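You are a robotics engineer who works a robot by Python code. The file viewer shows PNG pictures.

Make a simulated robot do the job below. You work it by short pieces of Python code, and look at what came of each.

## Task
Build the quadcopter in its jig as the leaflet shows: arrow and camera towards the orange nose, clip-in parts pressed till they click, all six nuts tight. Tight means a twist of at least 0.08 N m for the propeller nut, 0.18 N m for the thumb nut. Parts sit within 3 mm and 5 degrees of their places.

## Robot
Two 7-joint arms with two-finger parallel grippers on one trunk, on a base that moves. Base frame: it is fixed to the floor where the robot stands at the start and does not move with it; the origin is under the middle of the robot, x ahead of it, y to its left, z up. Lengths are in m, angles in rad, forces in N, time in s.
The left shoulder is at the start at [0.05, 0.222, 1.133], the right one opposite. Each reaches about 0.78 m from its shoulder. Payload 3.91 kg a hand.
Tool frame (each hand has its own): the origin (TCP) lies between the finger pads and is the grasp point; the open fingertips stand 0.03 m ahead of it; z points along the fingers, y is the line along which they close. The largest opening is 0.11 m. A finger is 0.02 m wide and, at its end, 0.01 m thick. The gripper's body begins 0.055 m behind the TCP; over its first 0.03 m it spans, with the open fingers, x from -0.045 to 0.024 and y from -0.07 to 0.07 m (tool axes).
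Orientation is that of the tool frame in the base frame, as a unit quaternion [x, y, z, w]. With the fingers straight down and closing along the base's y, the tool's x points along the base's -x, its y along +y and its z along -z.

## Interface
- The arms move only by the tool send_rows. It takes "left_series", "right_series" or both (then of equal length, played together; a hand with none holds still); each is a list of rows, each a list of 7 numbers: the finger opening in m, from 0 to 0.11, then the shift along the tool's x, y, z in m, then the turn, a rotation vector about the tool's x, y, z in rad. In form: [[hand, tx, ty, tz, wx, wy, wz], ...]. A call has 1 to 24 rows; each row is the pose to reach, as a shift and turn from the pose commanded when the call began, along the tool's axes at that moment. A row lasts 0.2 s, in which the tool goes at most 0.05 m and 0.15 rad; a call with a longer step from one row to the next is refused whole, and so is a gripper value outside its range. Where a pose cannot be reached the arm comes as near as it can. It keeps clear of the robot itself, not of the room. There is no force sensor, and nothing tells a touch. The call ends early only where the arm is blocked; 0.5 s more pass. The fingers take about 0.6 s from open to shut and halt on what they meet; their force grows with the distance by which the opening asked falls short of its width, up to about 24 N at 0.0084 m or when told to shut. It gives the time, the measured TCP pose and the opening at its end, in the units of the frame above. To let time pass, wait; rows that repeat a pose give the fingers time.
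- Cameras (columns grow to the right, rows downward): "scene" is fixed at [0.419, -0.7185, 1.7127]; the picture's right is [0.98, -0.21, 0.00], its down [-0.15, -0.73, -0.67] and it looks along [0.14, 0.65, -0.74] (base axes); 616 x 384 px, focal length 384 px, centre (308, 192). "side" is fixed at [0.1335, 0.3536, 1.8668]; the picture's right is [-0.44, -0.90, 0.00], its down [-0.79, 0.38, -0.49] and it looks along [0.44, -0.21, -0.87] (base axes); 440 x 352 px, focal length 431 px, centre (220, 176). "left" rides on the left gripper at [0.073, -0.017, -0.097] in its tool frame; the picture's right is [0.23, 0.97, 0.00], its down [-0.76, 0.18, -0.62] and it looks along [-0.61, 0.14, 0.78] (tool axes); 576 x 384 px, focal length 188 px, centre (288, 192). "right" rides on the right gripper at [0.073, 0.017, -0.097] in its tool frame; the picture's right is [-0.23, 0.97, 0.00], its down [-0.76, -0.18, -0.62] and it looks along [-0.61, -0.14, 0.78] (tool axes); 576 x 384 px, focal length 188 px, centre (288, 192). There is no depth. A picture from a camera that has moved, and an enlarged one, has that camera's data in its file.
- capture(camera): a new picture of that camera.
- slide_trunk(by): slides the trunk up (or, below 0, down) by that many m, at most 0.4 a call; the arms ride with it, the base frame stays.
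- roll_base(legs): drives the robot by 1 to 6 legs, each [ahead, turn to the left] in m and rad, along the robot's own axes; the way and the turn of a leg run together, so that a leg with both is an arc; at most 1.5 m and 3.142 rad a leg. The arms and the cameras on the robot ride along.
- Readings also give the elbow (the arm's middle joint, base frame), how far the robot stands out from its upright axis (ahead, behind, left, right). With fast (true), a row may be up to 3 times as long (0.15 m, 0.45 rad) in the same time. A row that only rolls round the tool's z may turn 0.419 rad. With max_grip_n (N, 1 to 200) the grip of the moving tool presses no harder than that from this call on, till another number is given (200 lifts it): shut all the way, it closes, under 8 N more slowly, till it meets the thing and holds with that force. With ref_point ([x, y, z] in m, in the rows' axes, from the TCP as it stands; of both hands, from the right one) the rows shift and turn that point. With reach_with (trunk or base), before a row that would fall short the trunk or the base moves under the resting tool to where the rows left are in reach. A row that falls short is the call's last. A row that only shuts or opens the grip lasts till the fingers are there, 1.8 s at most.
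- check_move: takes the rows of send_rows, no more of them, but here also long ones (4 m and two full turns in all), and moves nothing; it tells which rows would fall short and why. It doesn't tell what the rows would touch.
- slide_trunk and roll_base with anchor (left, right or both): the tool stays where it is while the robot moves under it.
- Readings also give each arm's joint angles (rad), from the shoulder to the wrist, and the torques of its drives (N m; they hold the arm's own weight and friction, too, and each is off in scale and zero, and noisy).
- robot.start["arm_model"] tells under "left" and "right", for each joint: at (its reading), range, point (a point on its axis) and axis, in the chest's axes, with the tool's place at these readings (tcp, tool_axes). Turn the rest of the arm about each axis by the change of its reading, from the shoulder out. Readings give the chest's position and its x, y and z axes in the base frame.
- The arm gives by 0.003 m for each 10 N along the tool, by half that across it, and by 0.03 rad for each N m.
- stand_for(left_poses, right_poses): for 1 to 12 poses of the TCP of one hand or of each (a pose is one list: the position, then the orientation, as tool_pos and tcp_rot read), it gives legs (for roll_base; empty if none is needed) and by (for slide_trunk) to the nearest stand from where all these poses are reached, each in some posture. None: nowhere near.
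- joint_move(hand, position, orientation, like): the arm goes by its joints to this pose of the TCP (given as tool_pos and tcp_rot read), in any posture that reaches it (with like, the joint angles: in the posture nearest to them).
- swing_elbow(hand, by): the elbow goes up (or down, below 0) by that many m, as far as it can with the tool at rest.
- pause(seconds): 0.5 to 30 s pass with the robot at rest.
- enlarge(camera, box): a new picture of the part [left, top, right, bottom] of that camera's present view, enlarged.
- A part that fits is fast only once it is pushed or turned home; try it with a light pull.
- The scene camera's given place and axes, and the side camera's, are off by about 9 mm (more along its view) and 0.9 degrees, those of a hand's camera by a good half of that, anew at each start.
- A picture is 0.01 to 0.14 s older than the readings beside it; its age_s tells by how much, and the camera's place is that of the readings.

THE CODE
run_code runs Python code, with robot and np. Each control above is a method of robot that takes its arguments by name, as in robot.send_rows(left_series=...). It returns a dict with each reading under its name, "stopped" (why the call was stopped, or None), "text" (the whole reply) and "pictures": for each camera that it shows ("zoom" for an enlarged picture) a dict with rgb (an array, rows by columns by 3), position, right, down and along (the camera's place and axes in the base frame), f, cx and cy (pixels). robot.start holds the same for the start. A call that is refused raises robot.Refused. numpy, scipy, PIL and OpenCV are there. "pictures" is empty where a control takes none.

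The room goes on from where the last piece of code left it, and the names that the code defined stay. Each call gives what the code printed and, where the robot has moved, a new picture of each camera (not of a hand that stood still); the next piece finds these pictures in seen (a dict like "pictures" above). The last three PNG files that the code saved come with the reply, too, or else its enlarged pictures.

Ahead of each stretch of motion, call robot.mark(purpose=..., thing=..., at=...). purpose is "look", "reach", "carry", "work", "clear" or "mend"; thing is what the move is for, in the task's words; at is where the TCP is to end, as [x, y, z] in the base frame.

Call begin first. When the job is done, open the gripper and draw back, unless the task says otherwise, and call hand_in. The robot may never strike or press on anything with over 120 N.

Request:
begin()

```text
The code runs in /workdir/runs/start0.
time_s: 0.0
left_tool_pos: [0.4068, 0.2354, 1.1739]
left_tcp_rot: [-0.002, 1.0, -0.001, -0.001]
left_opening: 0.1099
left_joint angles: [2.096, 0.845, -1.499, 1.663, 1.991, -1.984, 0.923]
left_joint torques: [10.51, -2.72, 4.56, -2.24, 0.08, 0.05, -0.12]
left_elbow: [0.2316, 0.4335, 1.24]
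right_tool_pos: [0.385, -0.1231, 1.1243]
right_tcp_rot: [0.001, 1.0, 0.001, 0.0]
right_opening: 0.11
right_joint angles: [1.866, 0.607, -1.316, 1.808, -1.216, 1.913, -1.847]
right_joint torques: [11.58, -1.23, 7.08, -3.65, -0.17, 0.0, 0.15]
right_elbow: [0.2916, -0.3765, 1.211]
trunk travel left (down, up): [-0.375, 0.107]
robot x, y, heading: [0.0013, -0.004, -0.001]
stands out: [0.453, 0.293, 0.496, 0.441]
chest position: [0.0008, -0.0001, 1.1322]
chest axes: [[1.0, 0.0, 0.0], [0.0, 1.0, 0.0], [0.0, 0.0, 1.0]]
at 0 s; pictures: scene, right, left, side
```

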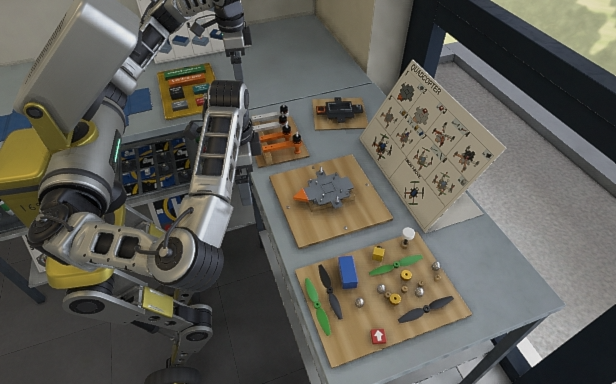

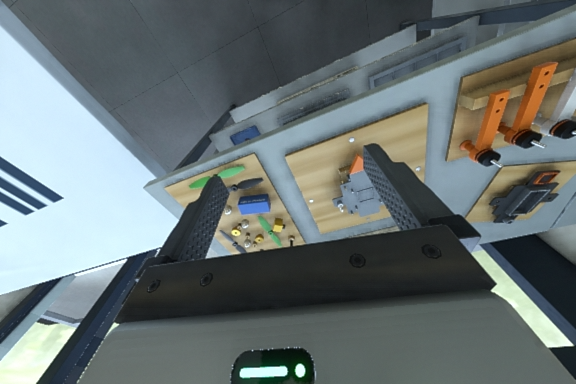

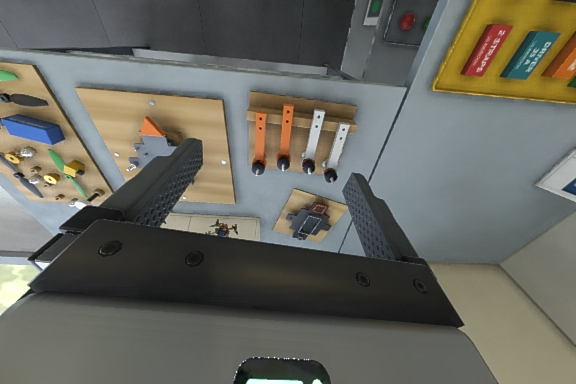

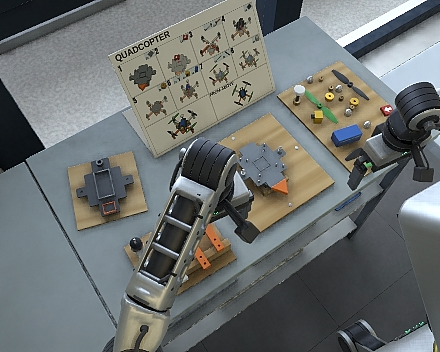

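```python
from PIL import Image
print(robot.start.keys())
print(robot.start['arm_model'])
for k,v in robot.start['pictures'].items(): print(k,{a:b for a,b in v.items() if a!='rgb'})
r=robot.enlarge(camera='side',box=[100,0,285,160])
z=r['pictures']['zoom'];print(z['rgb'].shape,{a:b for a,b in z.items() if a!='rgb'})
r=robot.enlarge(camera='scene',box=[350,50,520,240])
z=r['pictures']['zoom'];print(z['rgb'].shape)
```

```text
dict_keys(['stopped', 'text', 'time_s', 'left_tool_pos', 'left_tcp_rot', 'left_opening', 'left_joint angles', 'left_joint torques', 'left_elbow', 'right_tool_pos', 'right_tcp_rot', 'right_opening', 'right_joint angles', 'right_joint torques', 'right_elbow', 'trunk travel left (down, up)', 'robot x, y, heading', 'stands out', 'chest position', 'chest axes', 'pictures', 'arm_model'])
{'left': {'at': [2.09579, 0.84474, -1.49959, 1.66312, 1.99055, -1.98496, 0.92258], 'range': [[-1.15192, 2.96706], [-0.40143, 2.56563], [-2.56563, 2.56563], [0.03491, 2.51327], [-2.86234, 2.86234], [-2.00713, 2.00713], [-3.00197, 3.00197]], 'point': [[0.05, 0.1578, 0.0], [0.05, 0.2222, 0.0], [0.1013, 0.289, 0.0297], [0.2332, 0.4316, 0.1077], [0.2968, 0.3781, 0.1523], [0.4054, 0.2355, 0.2312], [0.4053, 0.2354, 0.1762]], 'axis': [[0.0, -1.0, 0.0], [-0.5012, 0.0, 0.8654], [-0.5745, -0.7479, -0.3327], [0.5459, -0.0472, -0.8365], [-0.5543, 0.7283, -0.4028], [-0.7962, -0.605, 0.0018], [0.0011, 0.0015, 1.0]], 'slides': [False, False, False, False, False, False, False], 'tcp': [0.4052, 0.2352, 0.0412], 'tool_axes': [[-1.0, -0.0015, 0.0011], [-0.0015, 1.0, -0.0015], [-0.0011, -0.0015, -1.0]]}, 'right': {'at': [1.86576, 0.60807, -1.31528, 1.80799, -1.21667, 1.91201, -1.84708], 'range': [[-1.15192, 2.96706], [-0.40143, 2.56563], [-2.56563, 2.56563], [0.03491, 2.51327], [-2.86234, 2.86234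], [-2.00713, 2.00713], [-3.00197, 3.00197]], 'point': [[0.05, -0.1578, 0.0], [0.05, -0.2222, 0.0], [0.1201, -0.2732, 0.0213], [0.2928, -0.3764, 0.079], [0.334, -0.3002, 0.1165], [0.3846, -0.1228, 0.1821], [0.3846, -0.1228, 0.1271]], 'axis': [[0.0, -1.0, 0.0], [0.2906, 0.0, -0.9568], [0.7853, -0.5713, 0.2386], [-0.4194, -0.2074, 0.8838], [0.2582, 0.9061, 0.3352], [-0.9618, 0.2739, 0.0002], [-0.0001, 0.0006, -1.0]], 'slides': [False, False, False, False, False, False, False], 'tcp': [0.3846, -0.1227, -0.0079], 'tool_axes': [[-1.0, 0.0012, 0.0001], [0.0012, 1.0, 0.0006], [-0.0001, 0.0006, -1.0]]}}
scene {'position': array([ 0.419 , -0.7185,  1.7127]), 'right': array([ 0.978 , -0.2085,  0.    ]), 'down': array([-0.1549, -0.7266, -0.6694]), 'along': array([ 0.1396,  0.6547, -0.7429]), 'f': 384.1, 'cx': 308.0, 'cy': 192.0, 'age_s': 0.042}
right {'position': array([ 0.3112, -0.1047,  1.2209]), 'right': array([2.296e-01, 9.733e-01, 5.000e-04]), 'down': array([ 0.7613, -0.18  ,  0.6228]), 'along': array([ 0.6063, -0.1427, -0.7823]), 'f': 187.7, 'cx': 288.0, 'cy': 192.0, 'age_s': 0.038}
left {'position': array([0.3315, 0.2182, 1.2721]), 'right': array([-0.2281,  0.9736, -0.0023]), 'down': array([0.7615, 0.1798, 0.6227]), 'along': array([ 0.6067,  0.1404, -0.7824]), 'f': 187.7, 'cx': 288.0, 'cy': 192.0, 'age_s': 0.015}
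side {'position': array([0.1335, 0.3536, 1.8668]), 'right': array([-0.4355, -0.9002,  0.    ]), 'down': array([-0.786 ,  0.3802, -0.4875]), 'along': array([ 0.4388, -0.2123, -0.8731]), 'f': 430.6, 'cx': 220.0, 'cy': 176.0, 'age_s': 0.073}
(352, 440, 3) {'position': array([0.1335, 0.3536, 1.8668]), 'right': array([-0.4355, -0.9002,  0.    ]), 'down': array([-0.786 ,  0.3802, -0.4875]), 'along': array([ 0.4388, -0.2123, -0.8731]), 'f': 947.4, 'cx': 280.5, 'cy': 387.2, 'age_s': 0.073}
(384, 616, 3)
at 0 s; pictures: 002_zoom.png, 003_zoom.png
```

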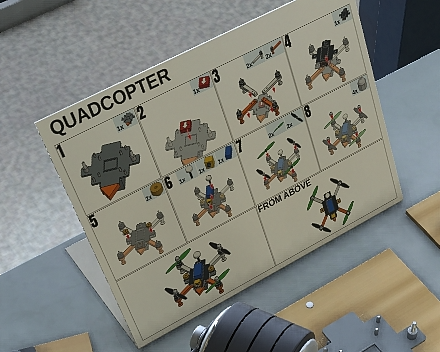

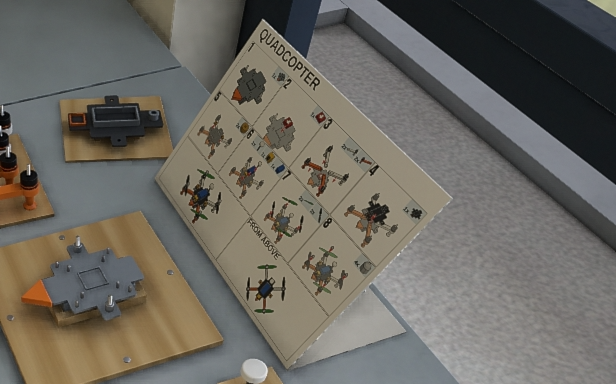

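```python
def zoom(cam,box,name=None,scale=2):
    r=robot.enlarge(camera=cam,box=[int(b) for b in box]); z=r['pictures']['zoom']
    if name:
        im=Image.fromarray(z['rgb']); im=im.resize((int(im.width*scale),int(im.height*scale)),Image.LANCZOS); im.save(name)
    return z
zoom('side',[115,38,189,97],'a.png',2.5)
zoom('side',[185,0,259,59],'b.png',2.5)
zoom('side',[128,70,202,129],'c.png',2.5)
```

```text
at 0 s; pictures: a.png, b.png, c.png
```

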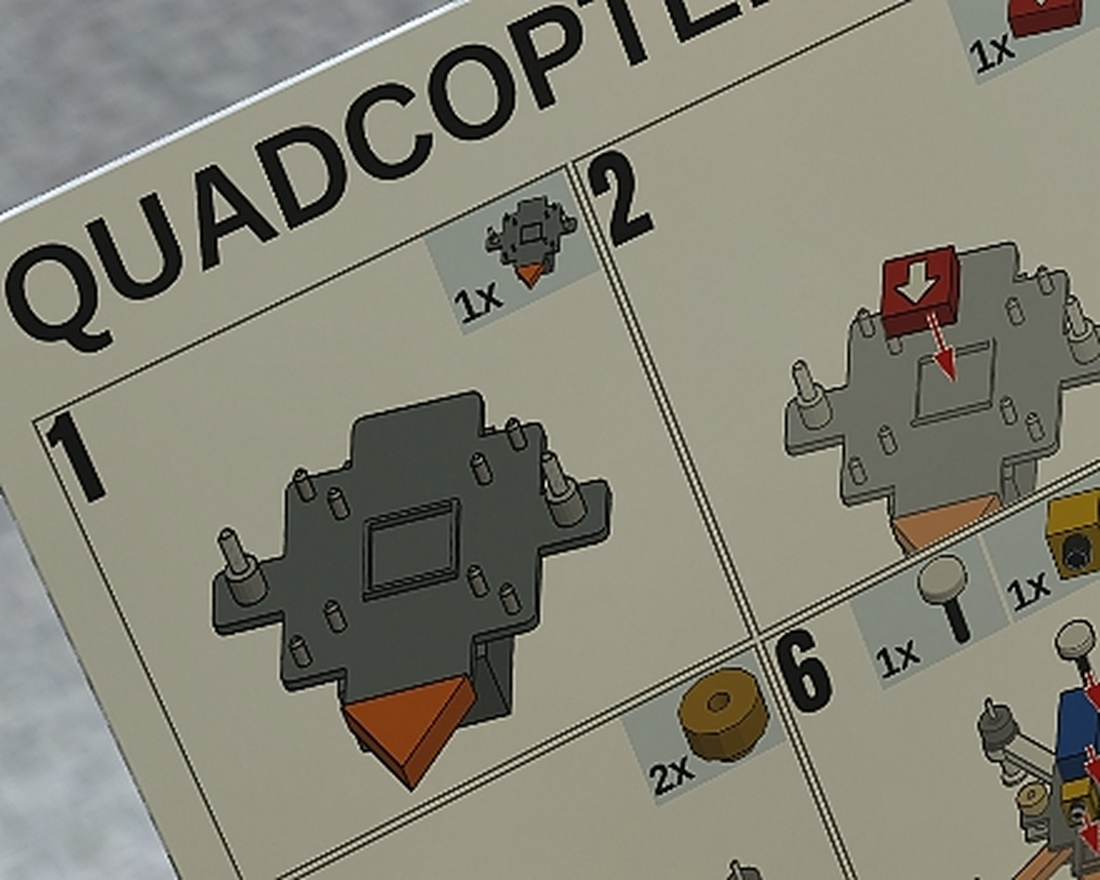

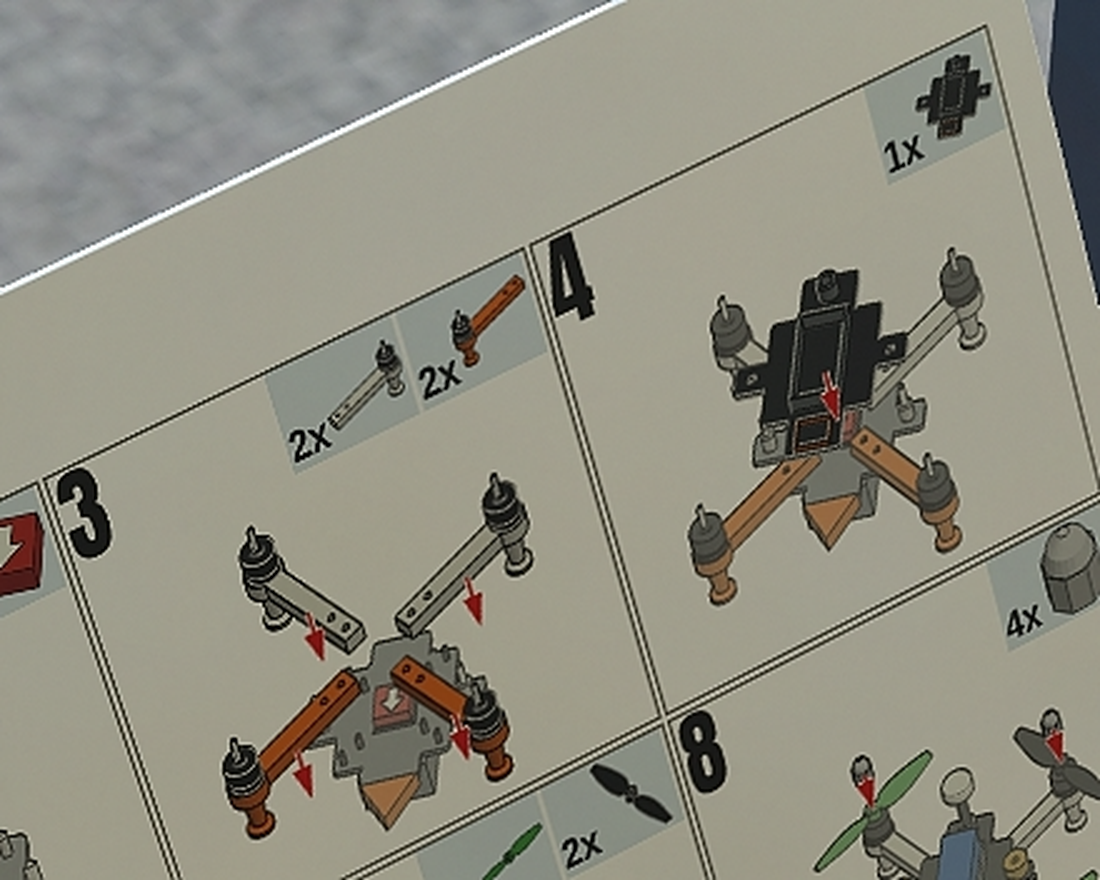

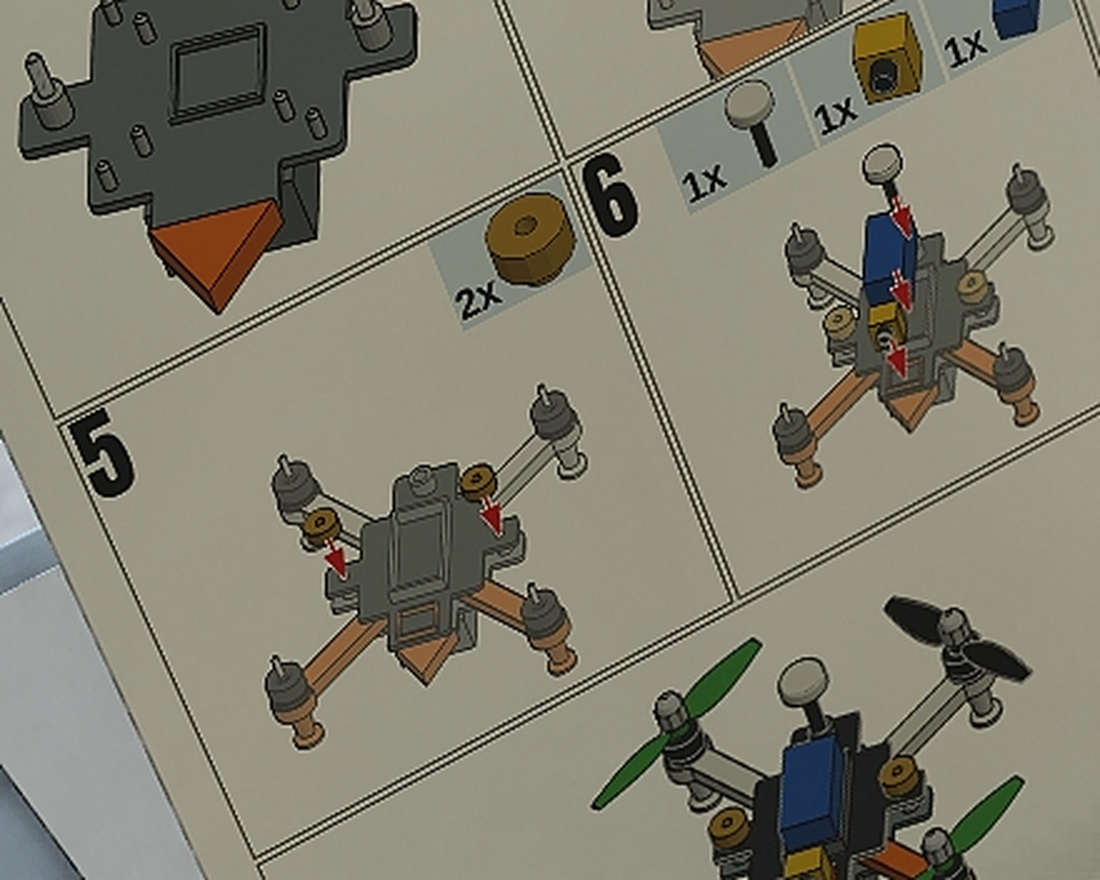

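```python
zoom('side',[195,35,269,94],'a.png',2.5)
zoom('side',[145,95,219,154],'b.png',2.5)
zoom('side',[205,65,279,124],'c.png',2.5)
```

```text
at 0 s; pictures: a.png, b.png, c.png
```

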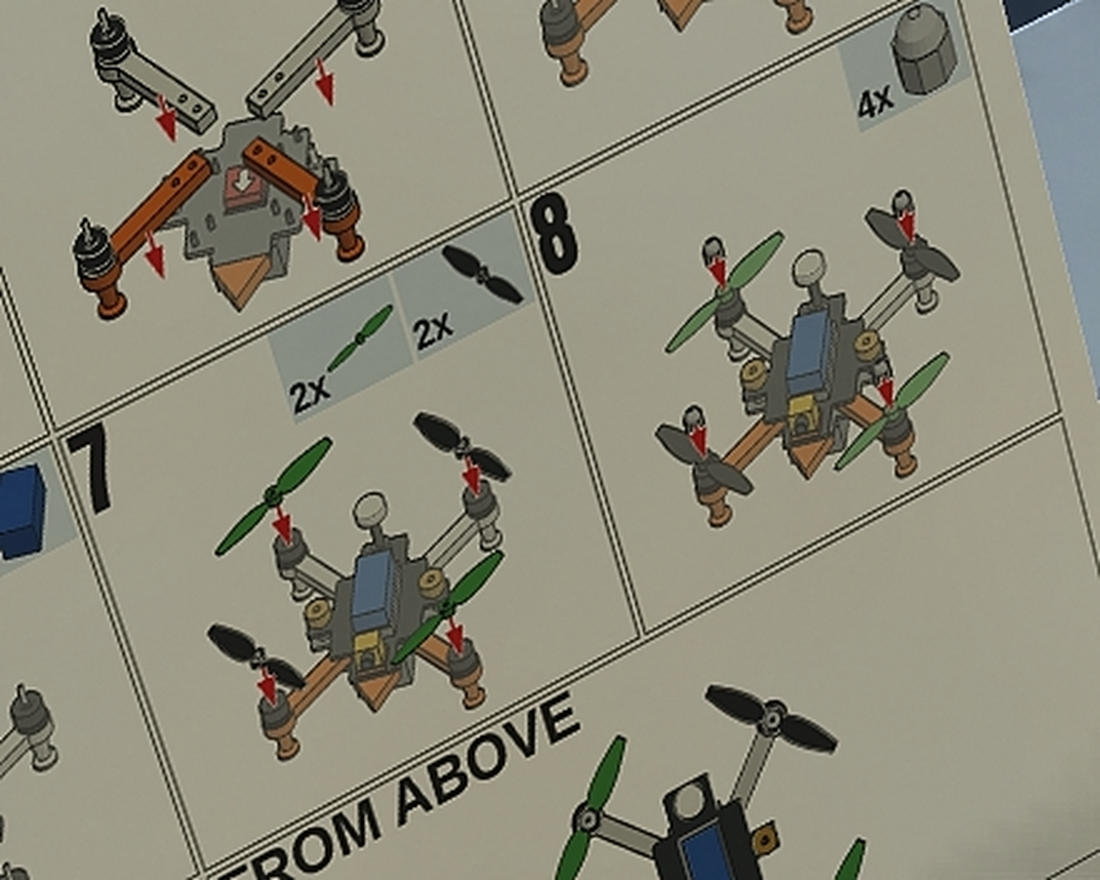

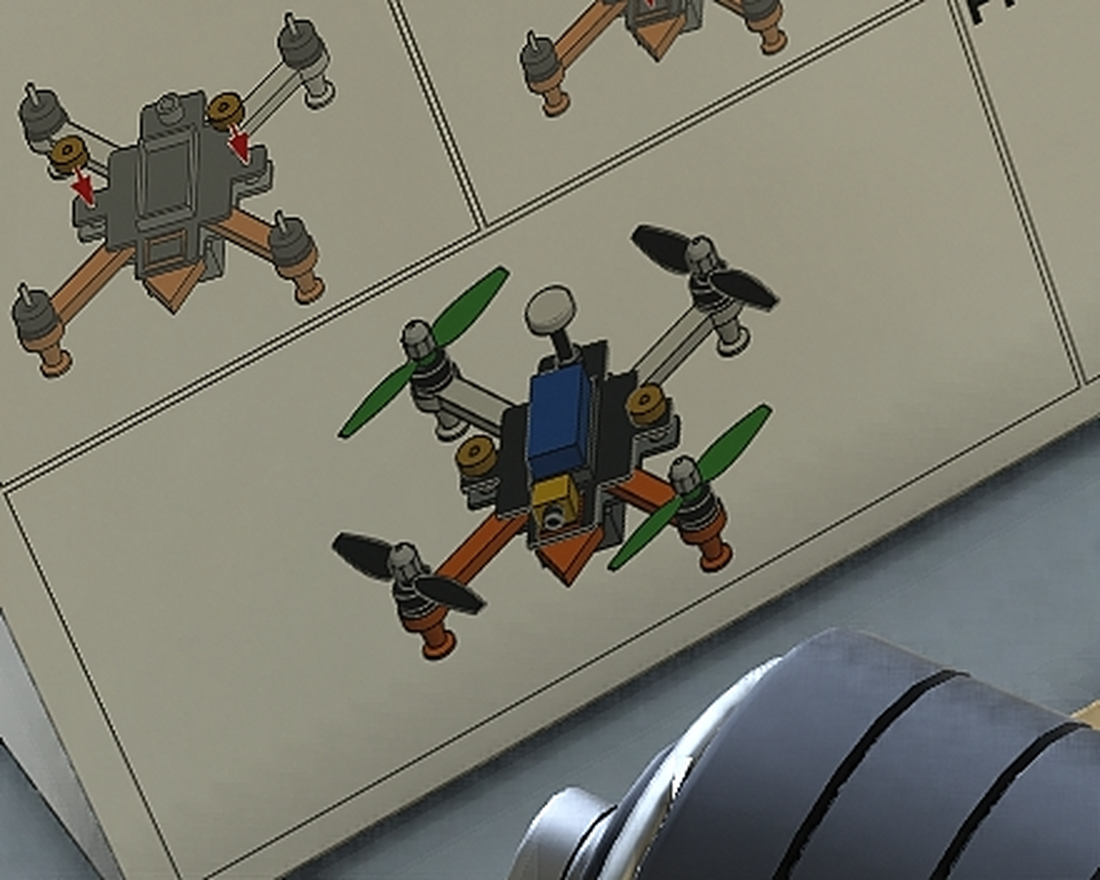

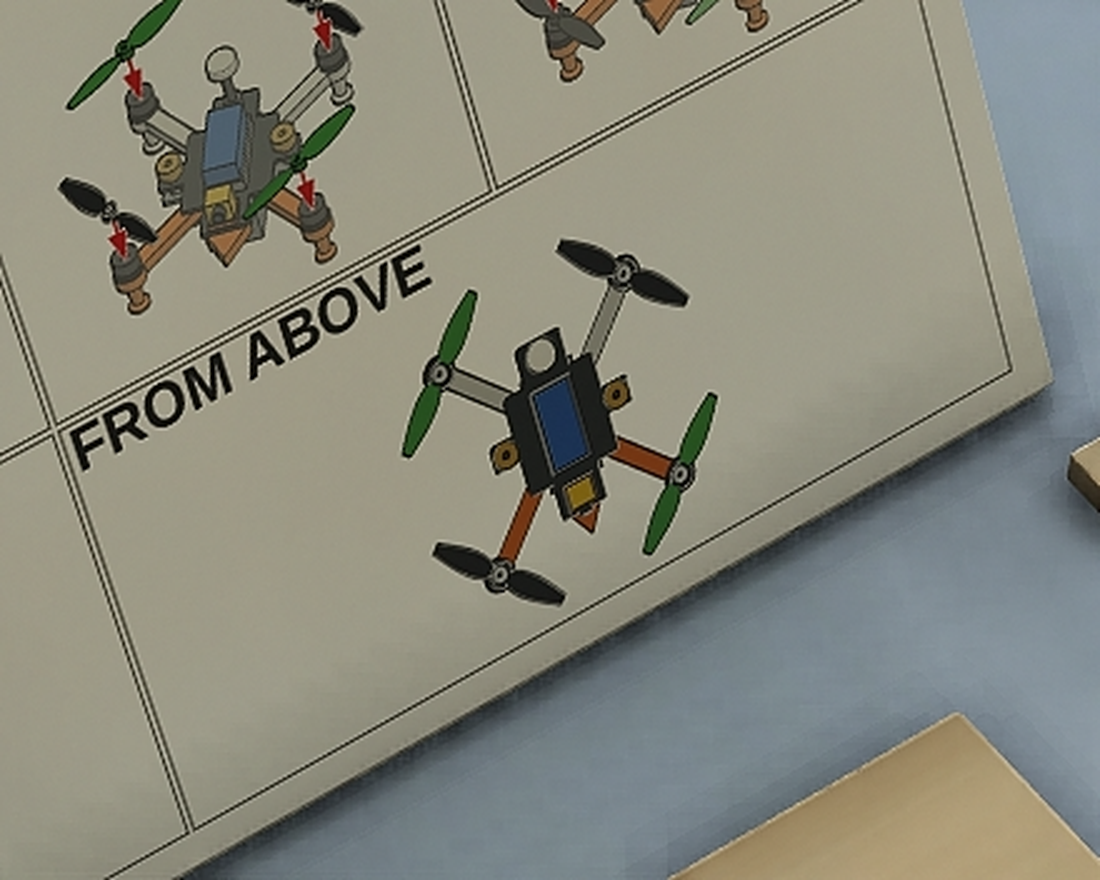

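```python
zoom('scene',[265,150,400,250],'a.png',2)
zoom('scene',[290,228,400,300],'b.png',2)
zoom('scene',[370,220,480,290],'c.png',2)
```

```text
at 0 s; pictures: a.png, b.png, c.png
```

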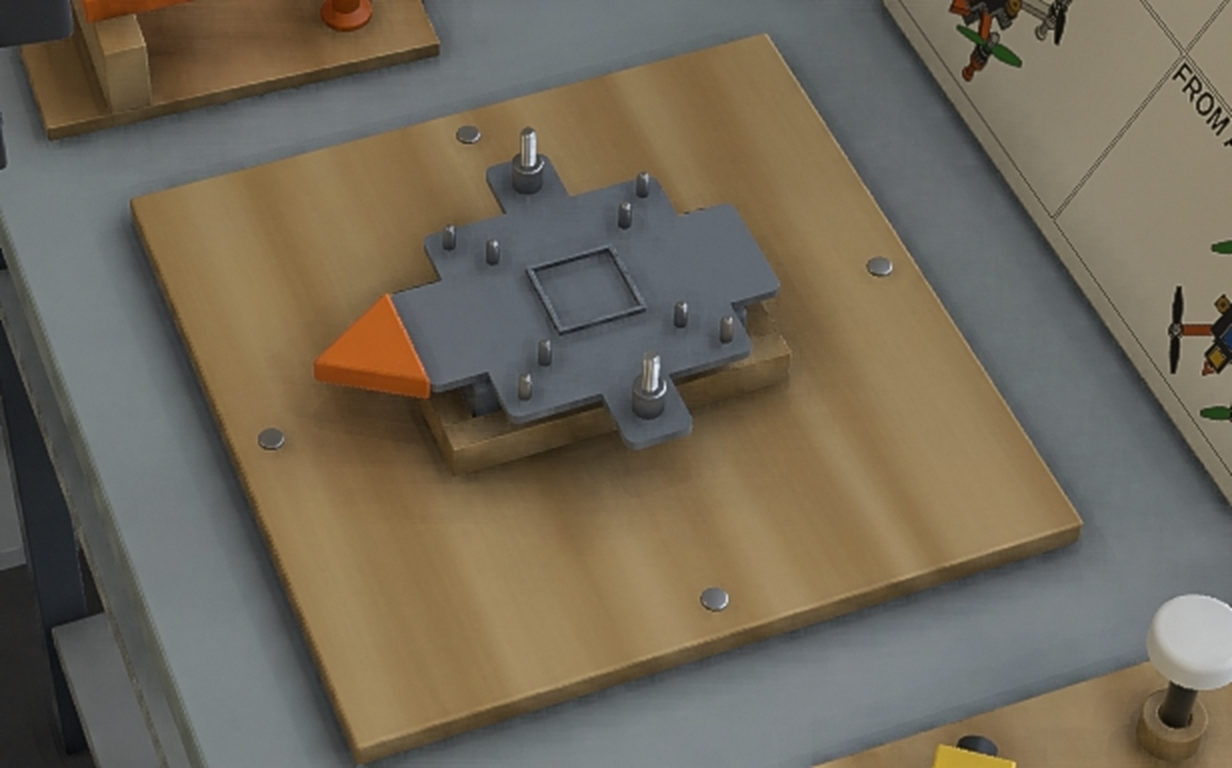

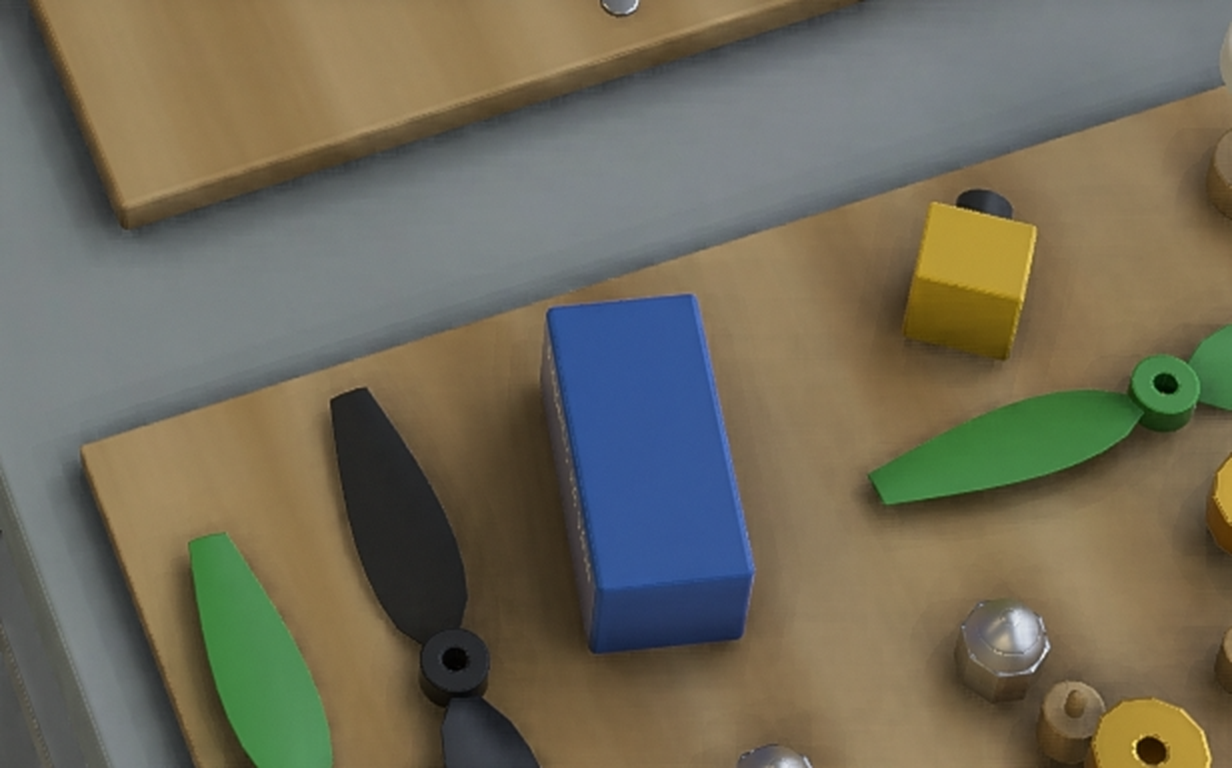

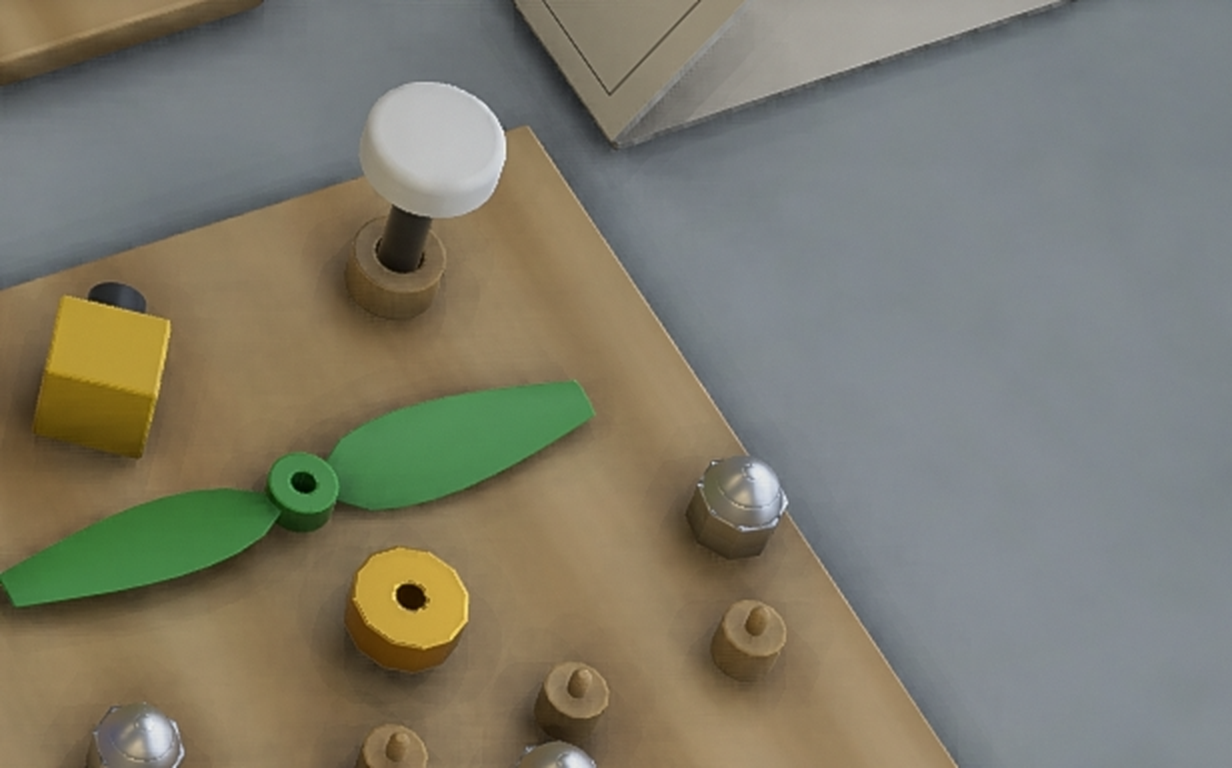

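```python
zoom('scene',[345,275,465,355],'a.png',2)
zoom('scene',[240,95,370,175],'b.png',2)
zoom('side',[275,55,405,160],'c.png',2.5)
```

```text
at 0 s; pictures: a.png, b.png, c.png
```

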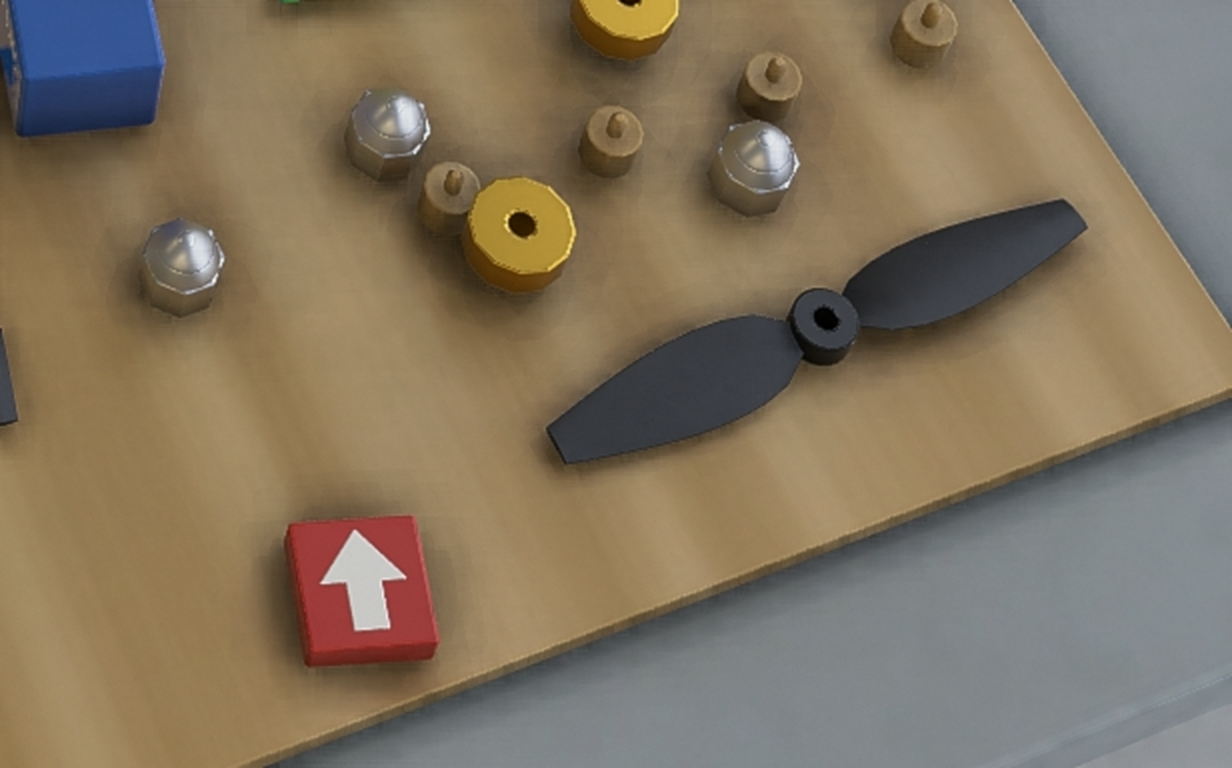

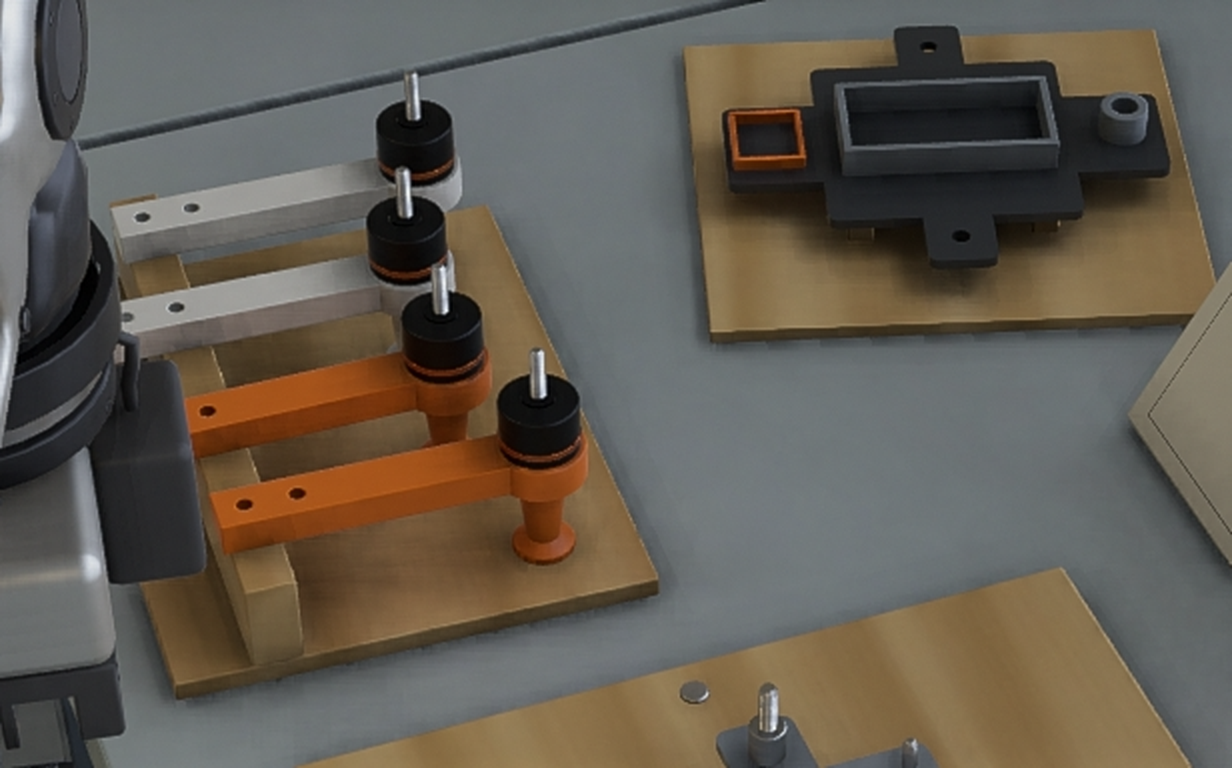

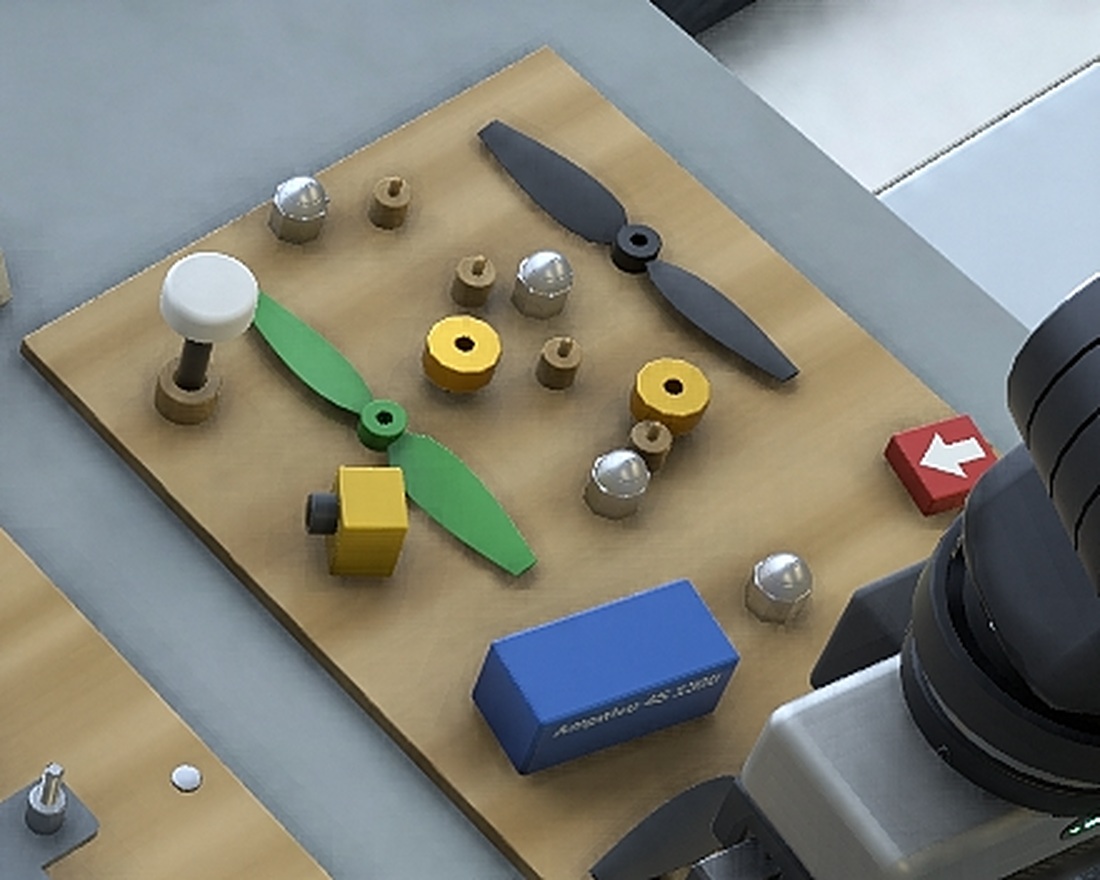

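```python
import pickle, cv2, os
from PIL import ImageDraw
from scipy.spatial.transform import Rotation as Ro
from scipy.optimize import least_squares
np.set_printoptions(precision=4,suppress=True,linewidth=160)
r=robot.capture(camera='left'); print(r['text']); print({a:b for a,b in r['pictures']['left'].items() if a!='rgb'})
print(r.keys())
r=robot.enlarge(camera='left',box=[220,80,380,190]); print(r['text']); print({a:b for a,b in r['pictures']['zoom'].items() if a!='rgb'})
zoom('left',[220,80,380,190],'a.png',2)
zoom('left',[70,80,250,200],'b.png',2)
zoom('right',[280,100,440,220],'c.png',2)
print(os.listdir('.'))
```

```text
taken
{'position': array([0.3315, 0.2182, 1.2721]), 'right': array([-0.2281,  0.9736, -0.0023]), 'down': array([0.7615, 0.1798, 0.6227]), 'along': array([ 0.6067,  0.1404, -0.7824]), 'f': 187.7, 'cx': 288.0, 'cy': 192.0, 'age_s': 0.015}
dict_keys(['stopped', 'text', 'taken', 'pictures'])
3.49 times; it has an f, cx and cy of its own
{'position': array([0.3315, 0.2182, 1.2721]), 'right': array([-0.2281,  0.9736, -0.0023]), 'down': array([0.7615, 0.1798, 0.6227]), 'along': array([ 0.6067,  0.1404, -0.7824]), 'f': 655.1, 'cx': 246.1, 'cy': 391.0, 'age_s': 0.015}
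['now.json', '.link', '.new', 'a.png', '.mark', 'c.png', '.shown', 'printed.txt', 'pics', 'b.png']
at 0 s; pictures: a.png, b.png, c.png
```

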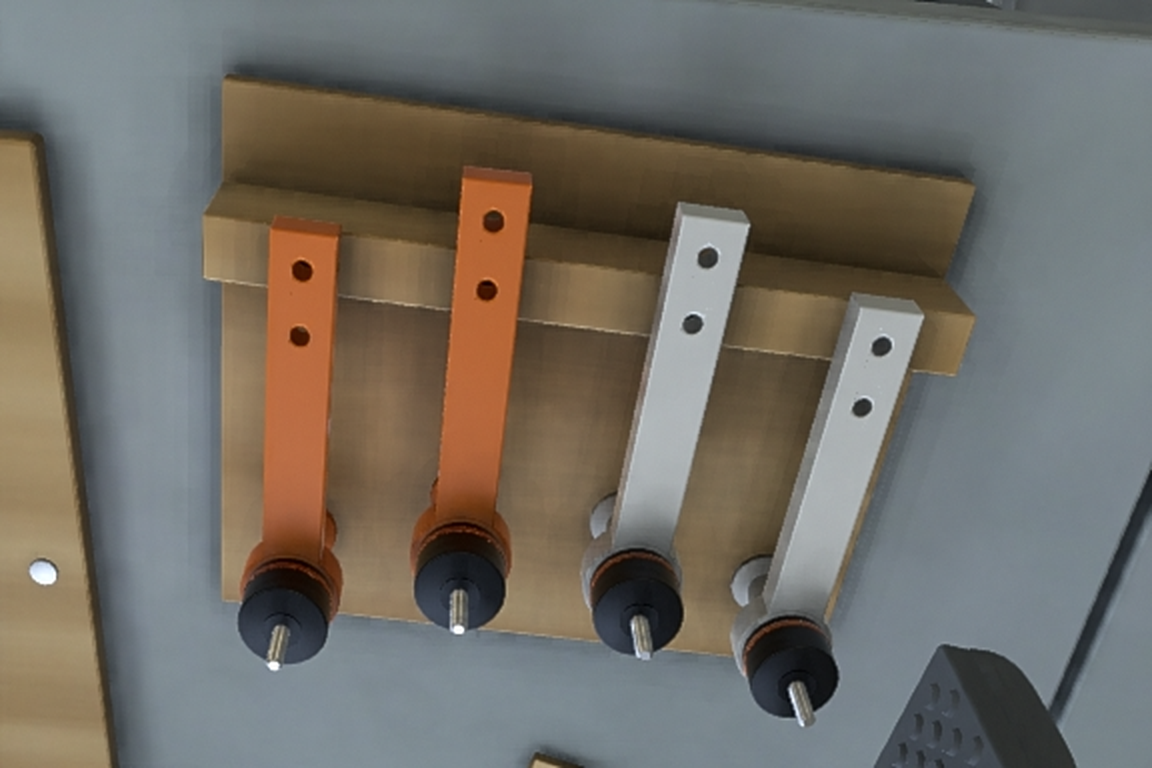

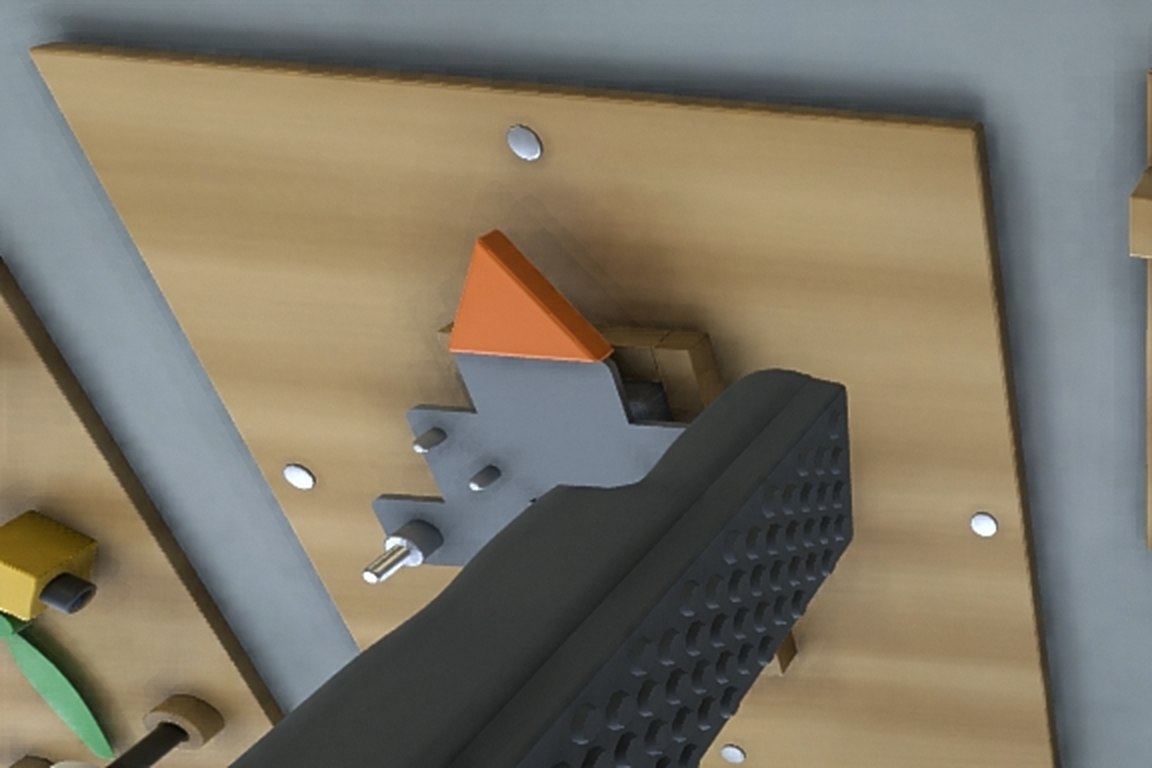

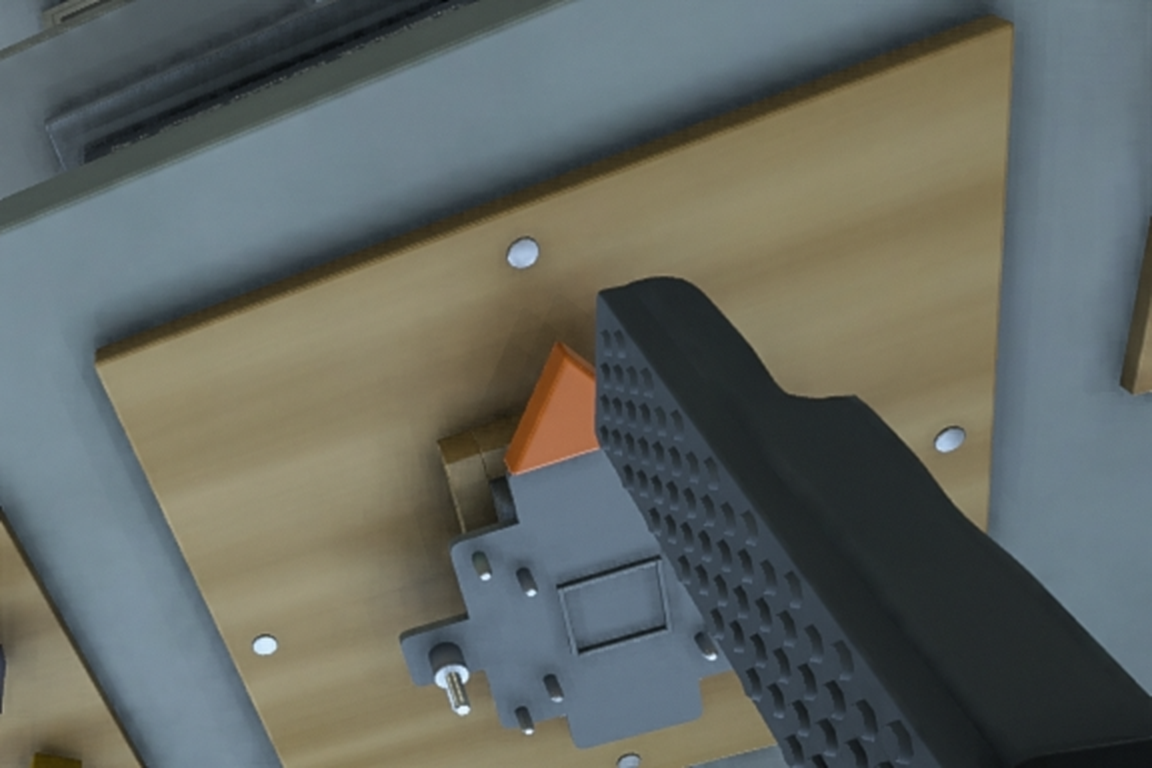

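```python
SH=[]      # shots
VIEWS={}   # view key -> (cam,pos,R)  R columns right,down,along
OBS=[]     # (viewkey,name,xn,yn,sigma_n)
SIZE={'scene':(616,384),'side':(440,352),'left':(576,384),'right':(576,384)}
F0={'scene':384.1,'side':430.6,'left':187.7,'right':187.7}
def viewkey(cam,z):
    if cam in('scene','side'): k=cam
    else: k=cam+':'+','.join('%.4f'%a for a in list(z['position'])+list(z['right'])+list(z['along']))
    if k not in VIEWS:
        R=np.stack([z['right'],z['down'],z['along']],1); U,_,Vt=np.linalg.svd(R); R=U@Vt
        VIEWS[k]=(cam,np.array(z['position']),R)
    return k
def shot(cam,c,zf=6,name=None,scale=2,gamma=1.0):
    W,H=SIZE[cam]; w,h=W/zf,H/zf
    l=min(max(c[0]-w/2,0),W-w); t=min(max(c[1]-h/2,0),H-h)
    box=[int(round(l)),int(round(t)),int(round(l+w)),int(round(t+h))]
    z=robot.enlarge(camera=cam,box=box)['pictures']['zoom'] if zf>1 else robot.capture(camera=cam)['pictures'][cam]
    a=z['rgb']
    if gamma!=1: a=(255*(a/255.)**gamma).astype(np.uint8)
    im=Image.fromarray(a); im=im.resize((int(im.width*scale),int(im.height*scale)),Image.LANCZOS)
    s=dict(id=len(SH),cam=cam,view=viewkey(cam,z),f=z['f']*scale,cx=z['cx']*scale,cy=z['cy']*scale,im=im,scale=scale,raw=z['rgb'])
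    SH.append(s)
    if name: im.save(name); print('shot',s['id'],cam,name)
    return s
def obs(sid,sig=1.5,**kw):
    s=SH[sid]
    for n,(u,v) in kw.items():
        OBS[:]=[o for o in OBS if not(o[0]==s['view'] and o[1]==n)]
        OBS.append((s['view'],n,(u+.5-s['cx'])/s['f'],(v+.5-s['cy'])/s['f'],sig/s['f']))
shot('scene',(326,190),6,'a.png')
shot('side',(262,170),6,'b.png',2.5)
shot('side',(268,170),3.2,'c.png',2.5)
```

```text
shot 0 scene a.png
shot 1 side b.png
shot 2 side c.png
at 0 s; pictures: a.png, b.png, c.png
```

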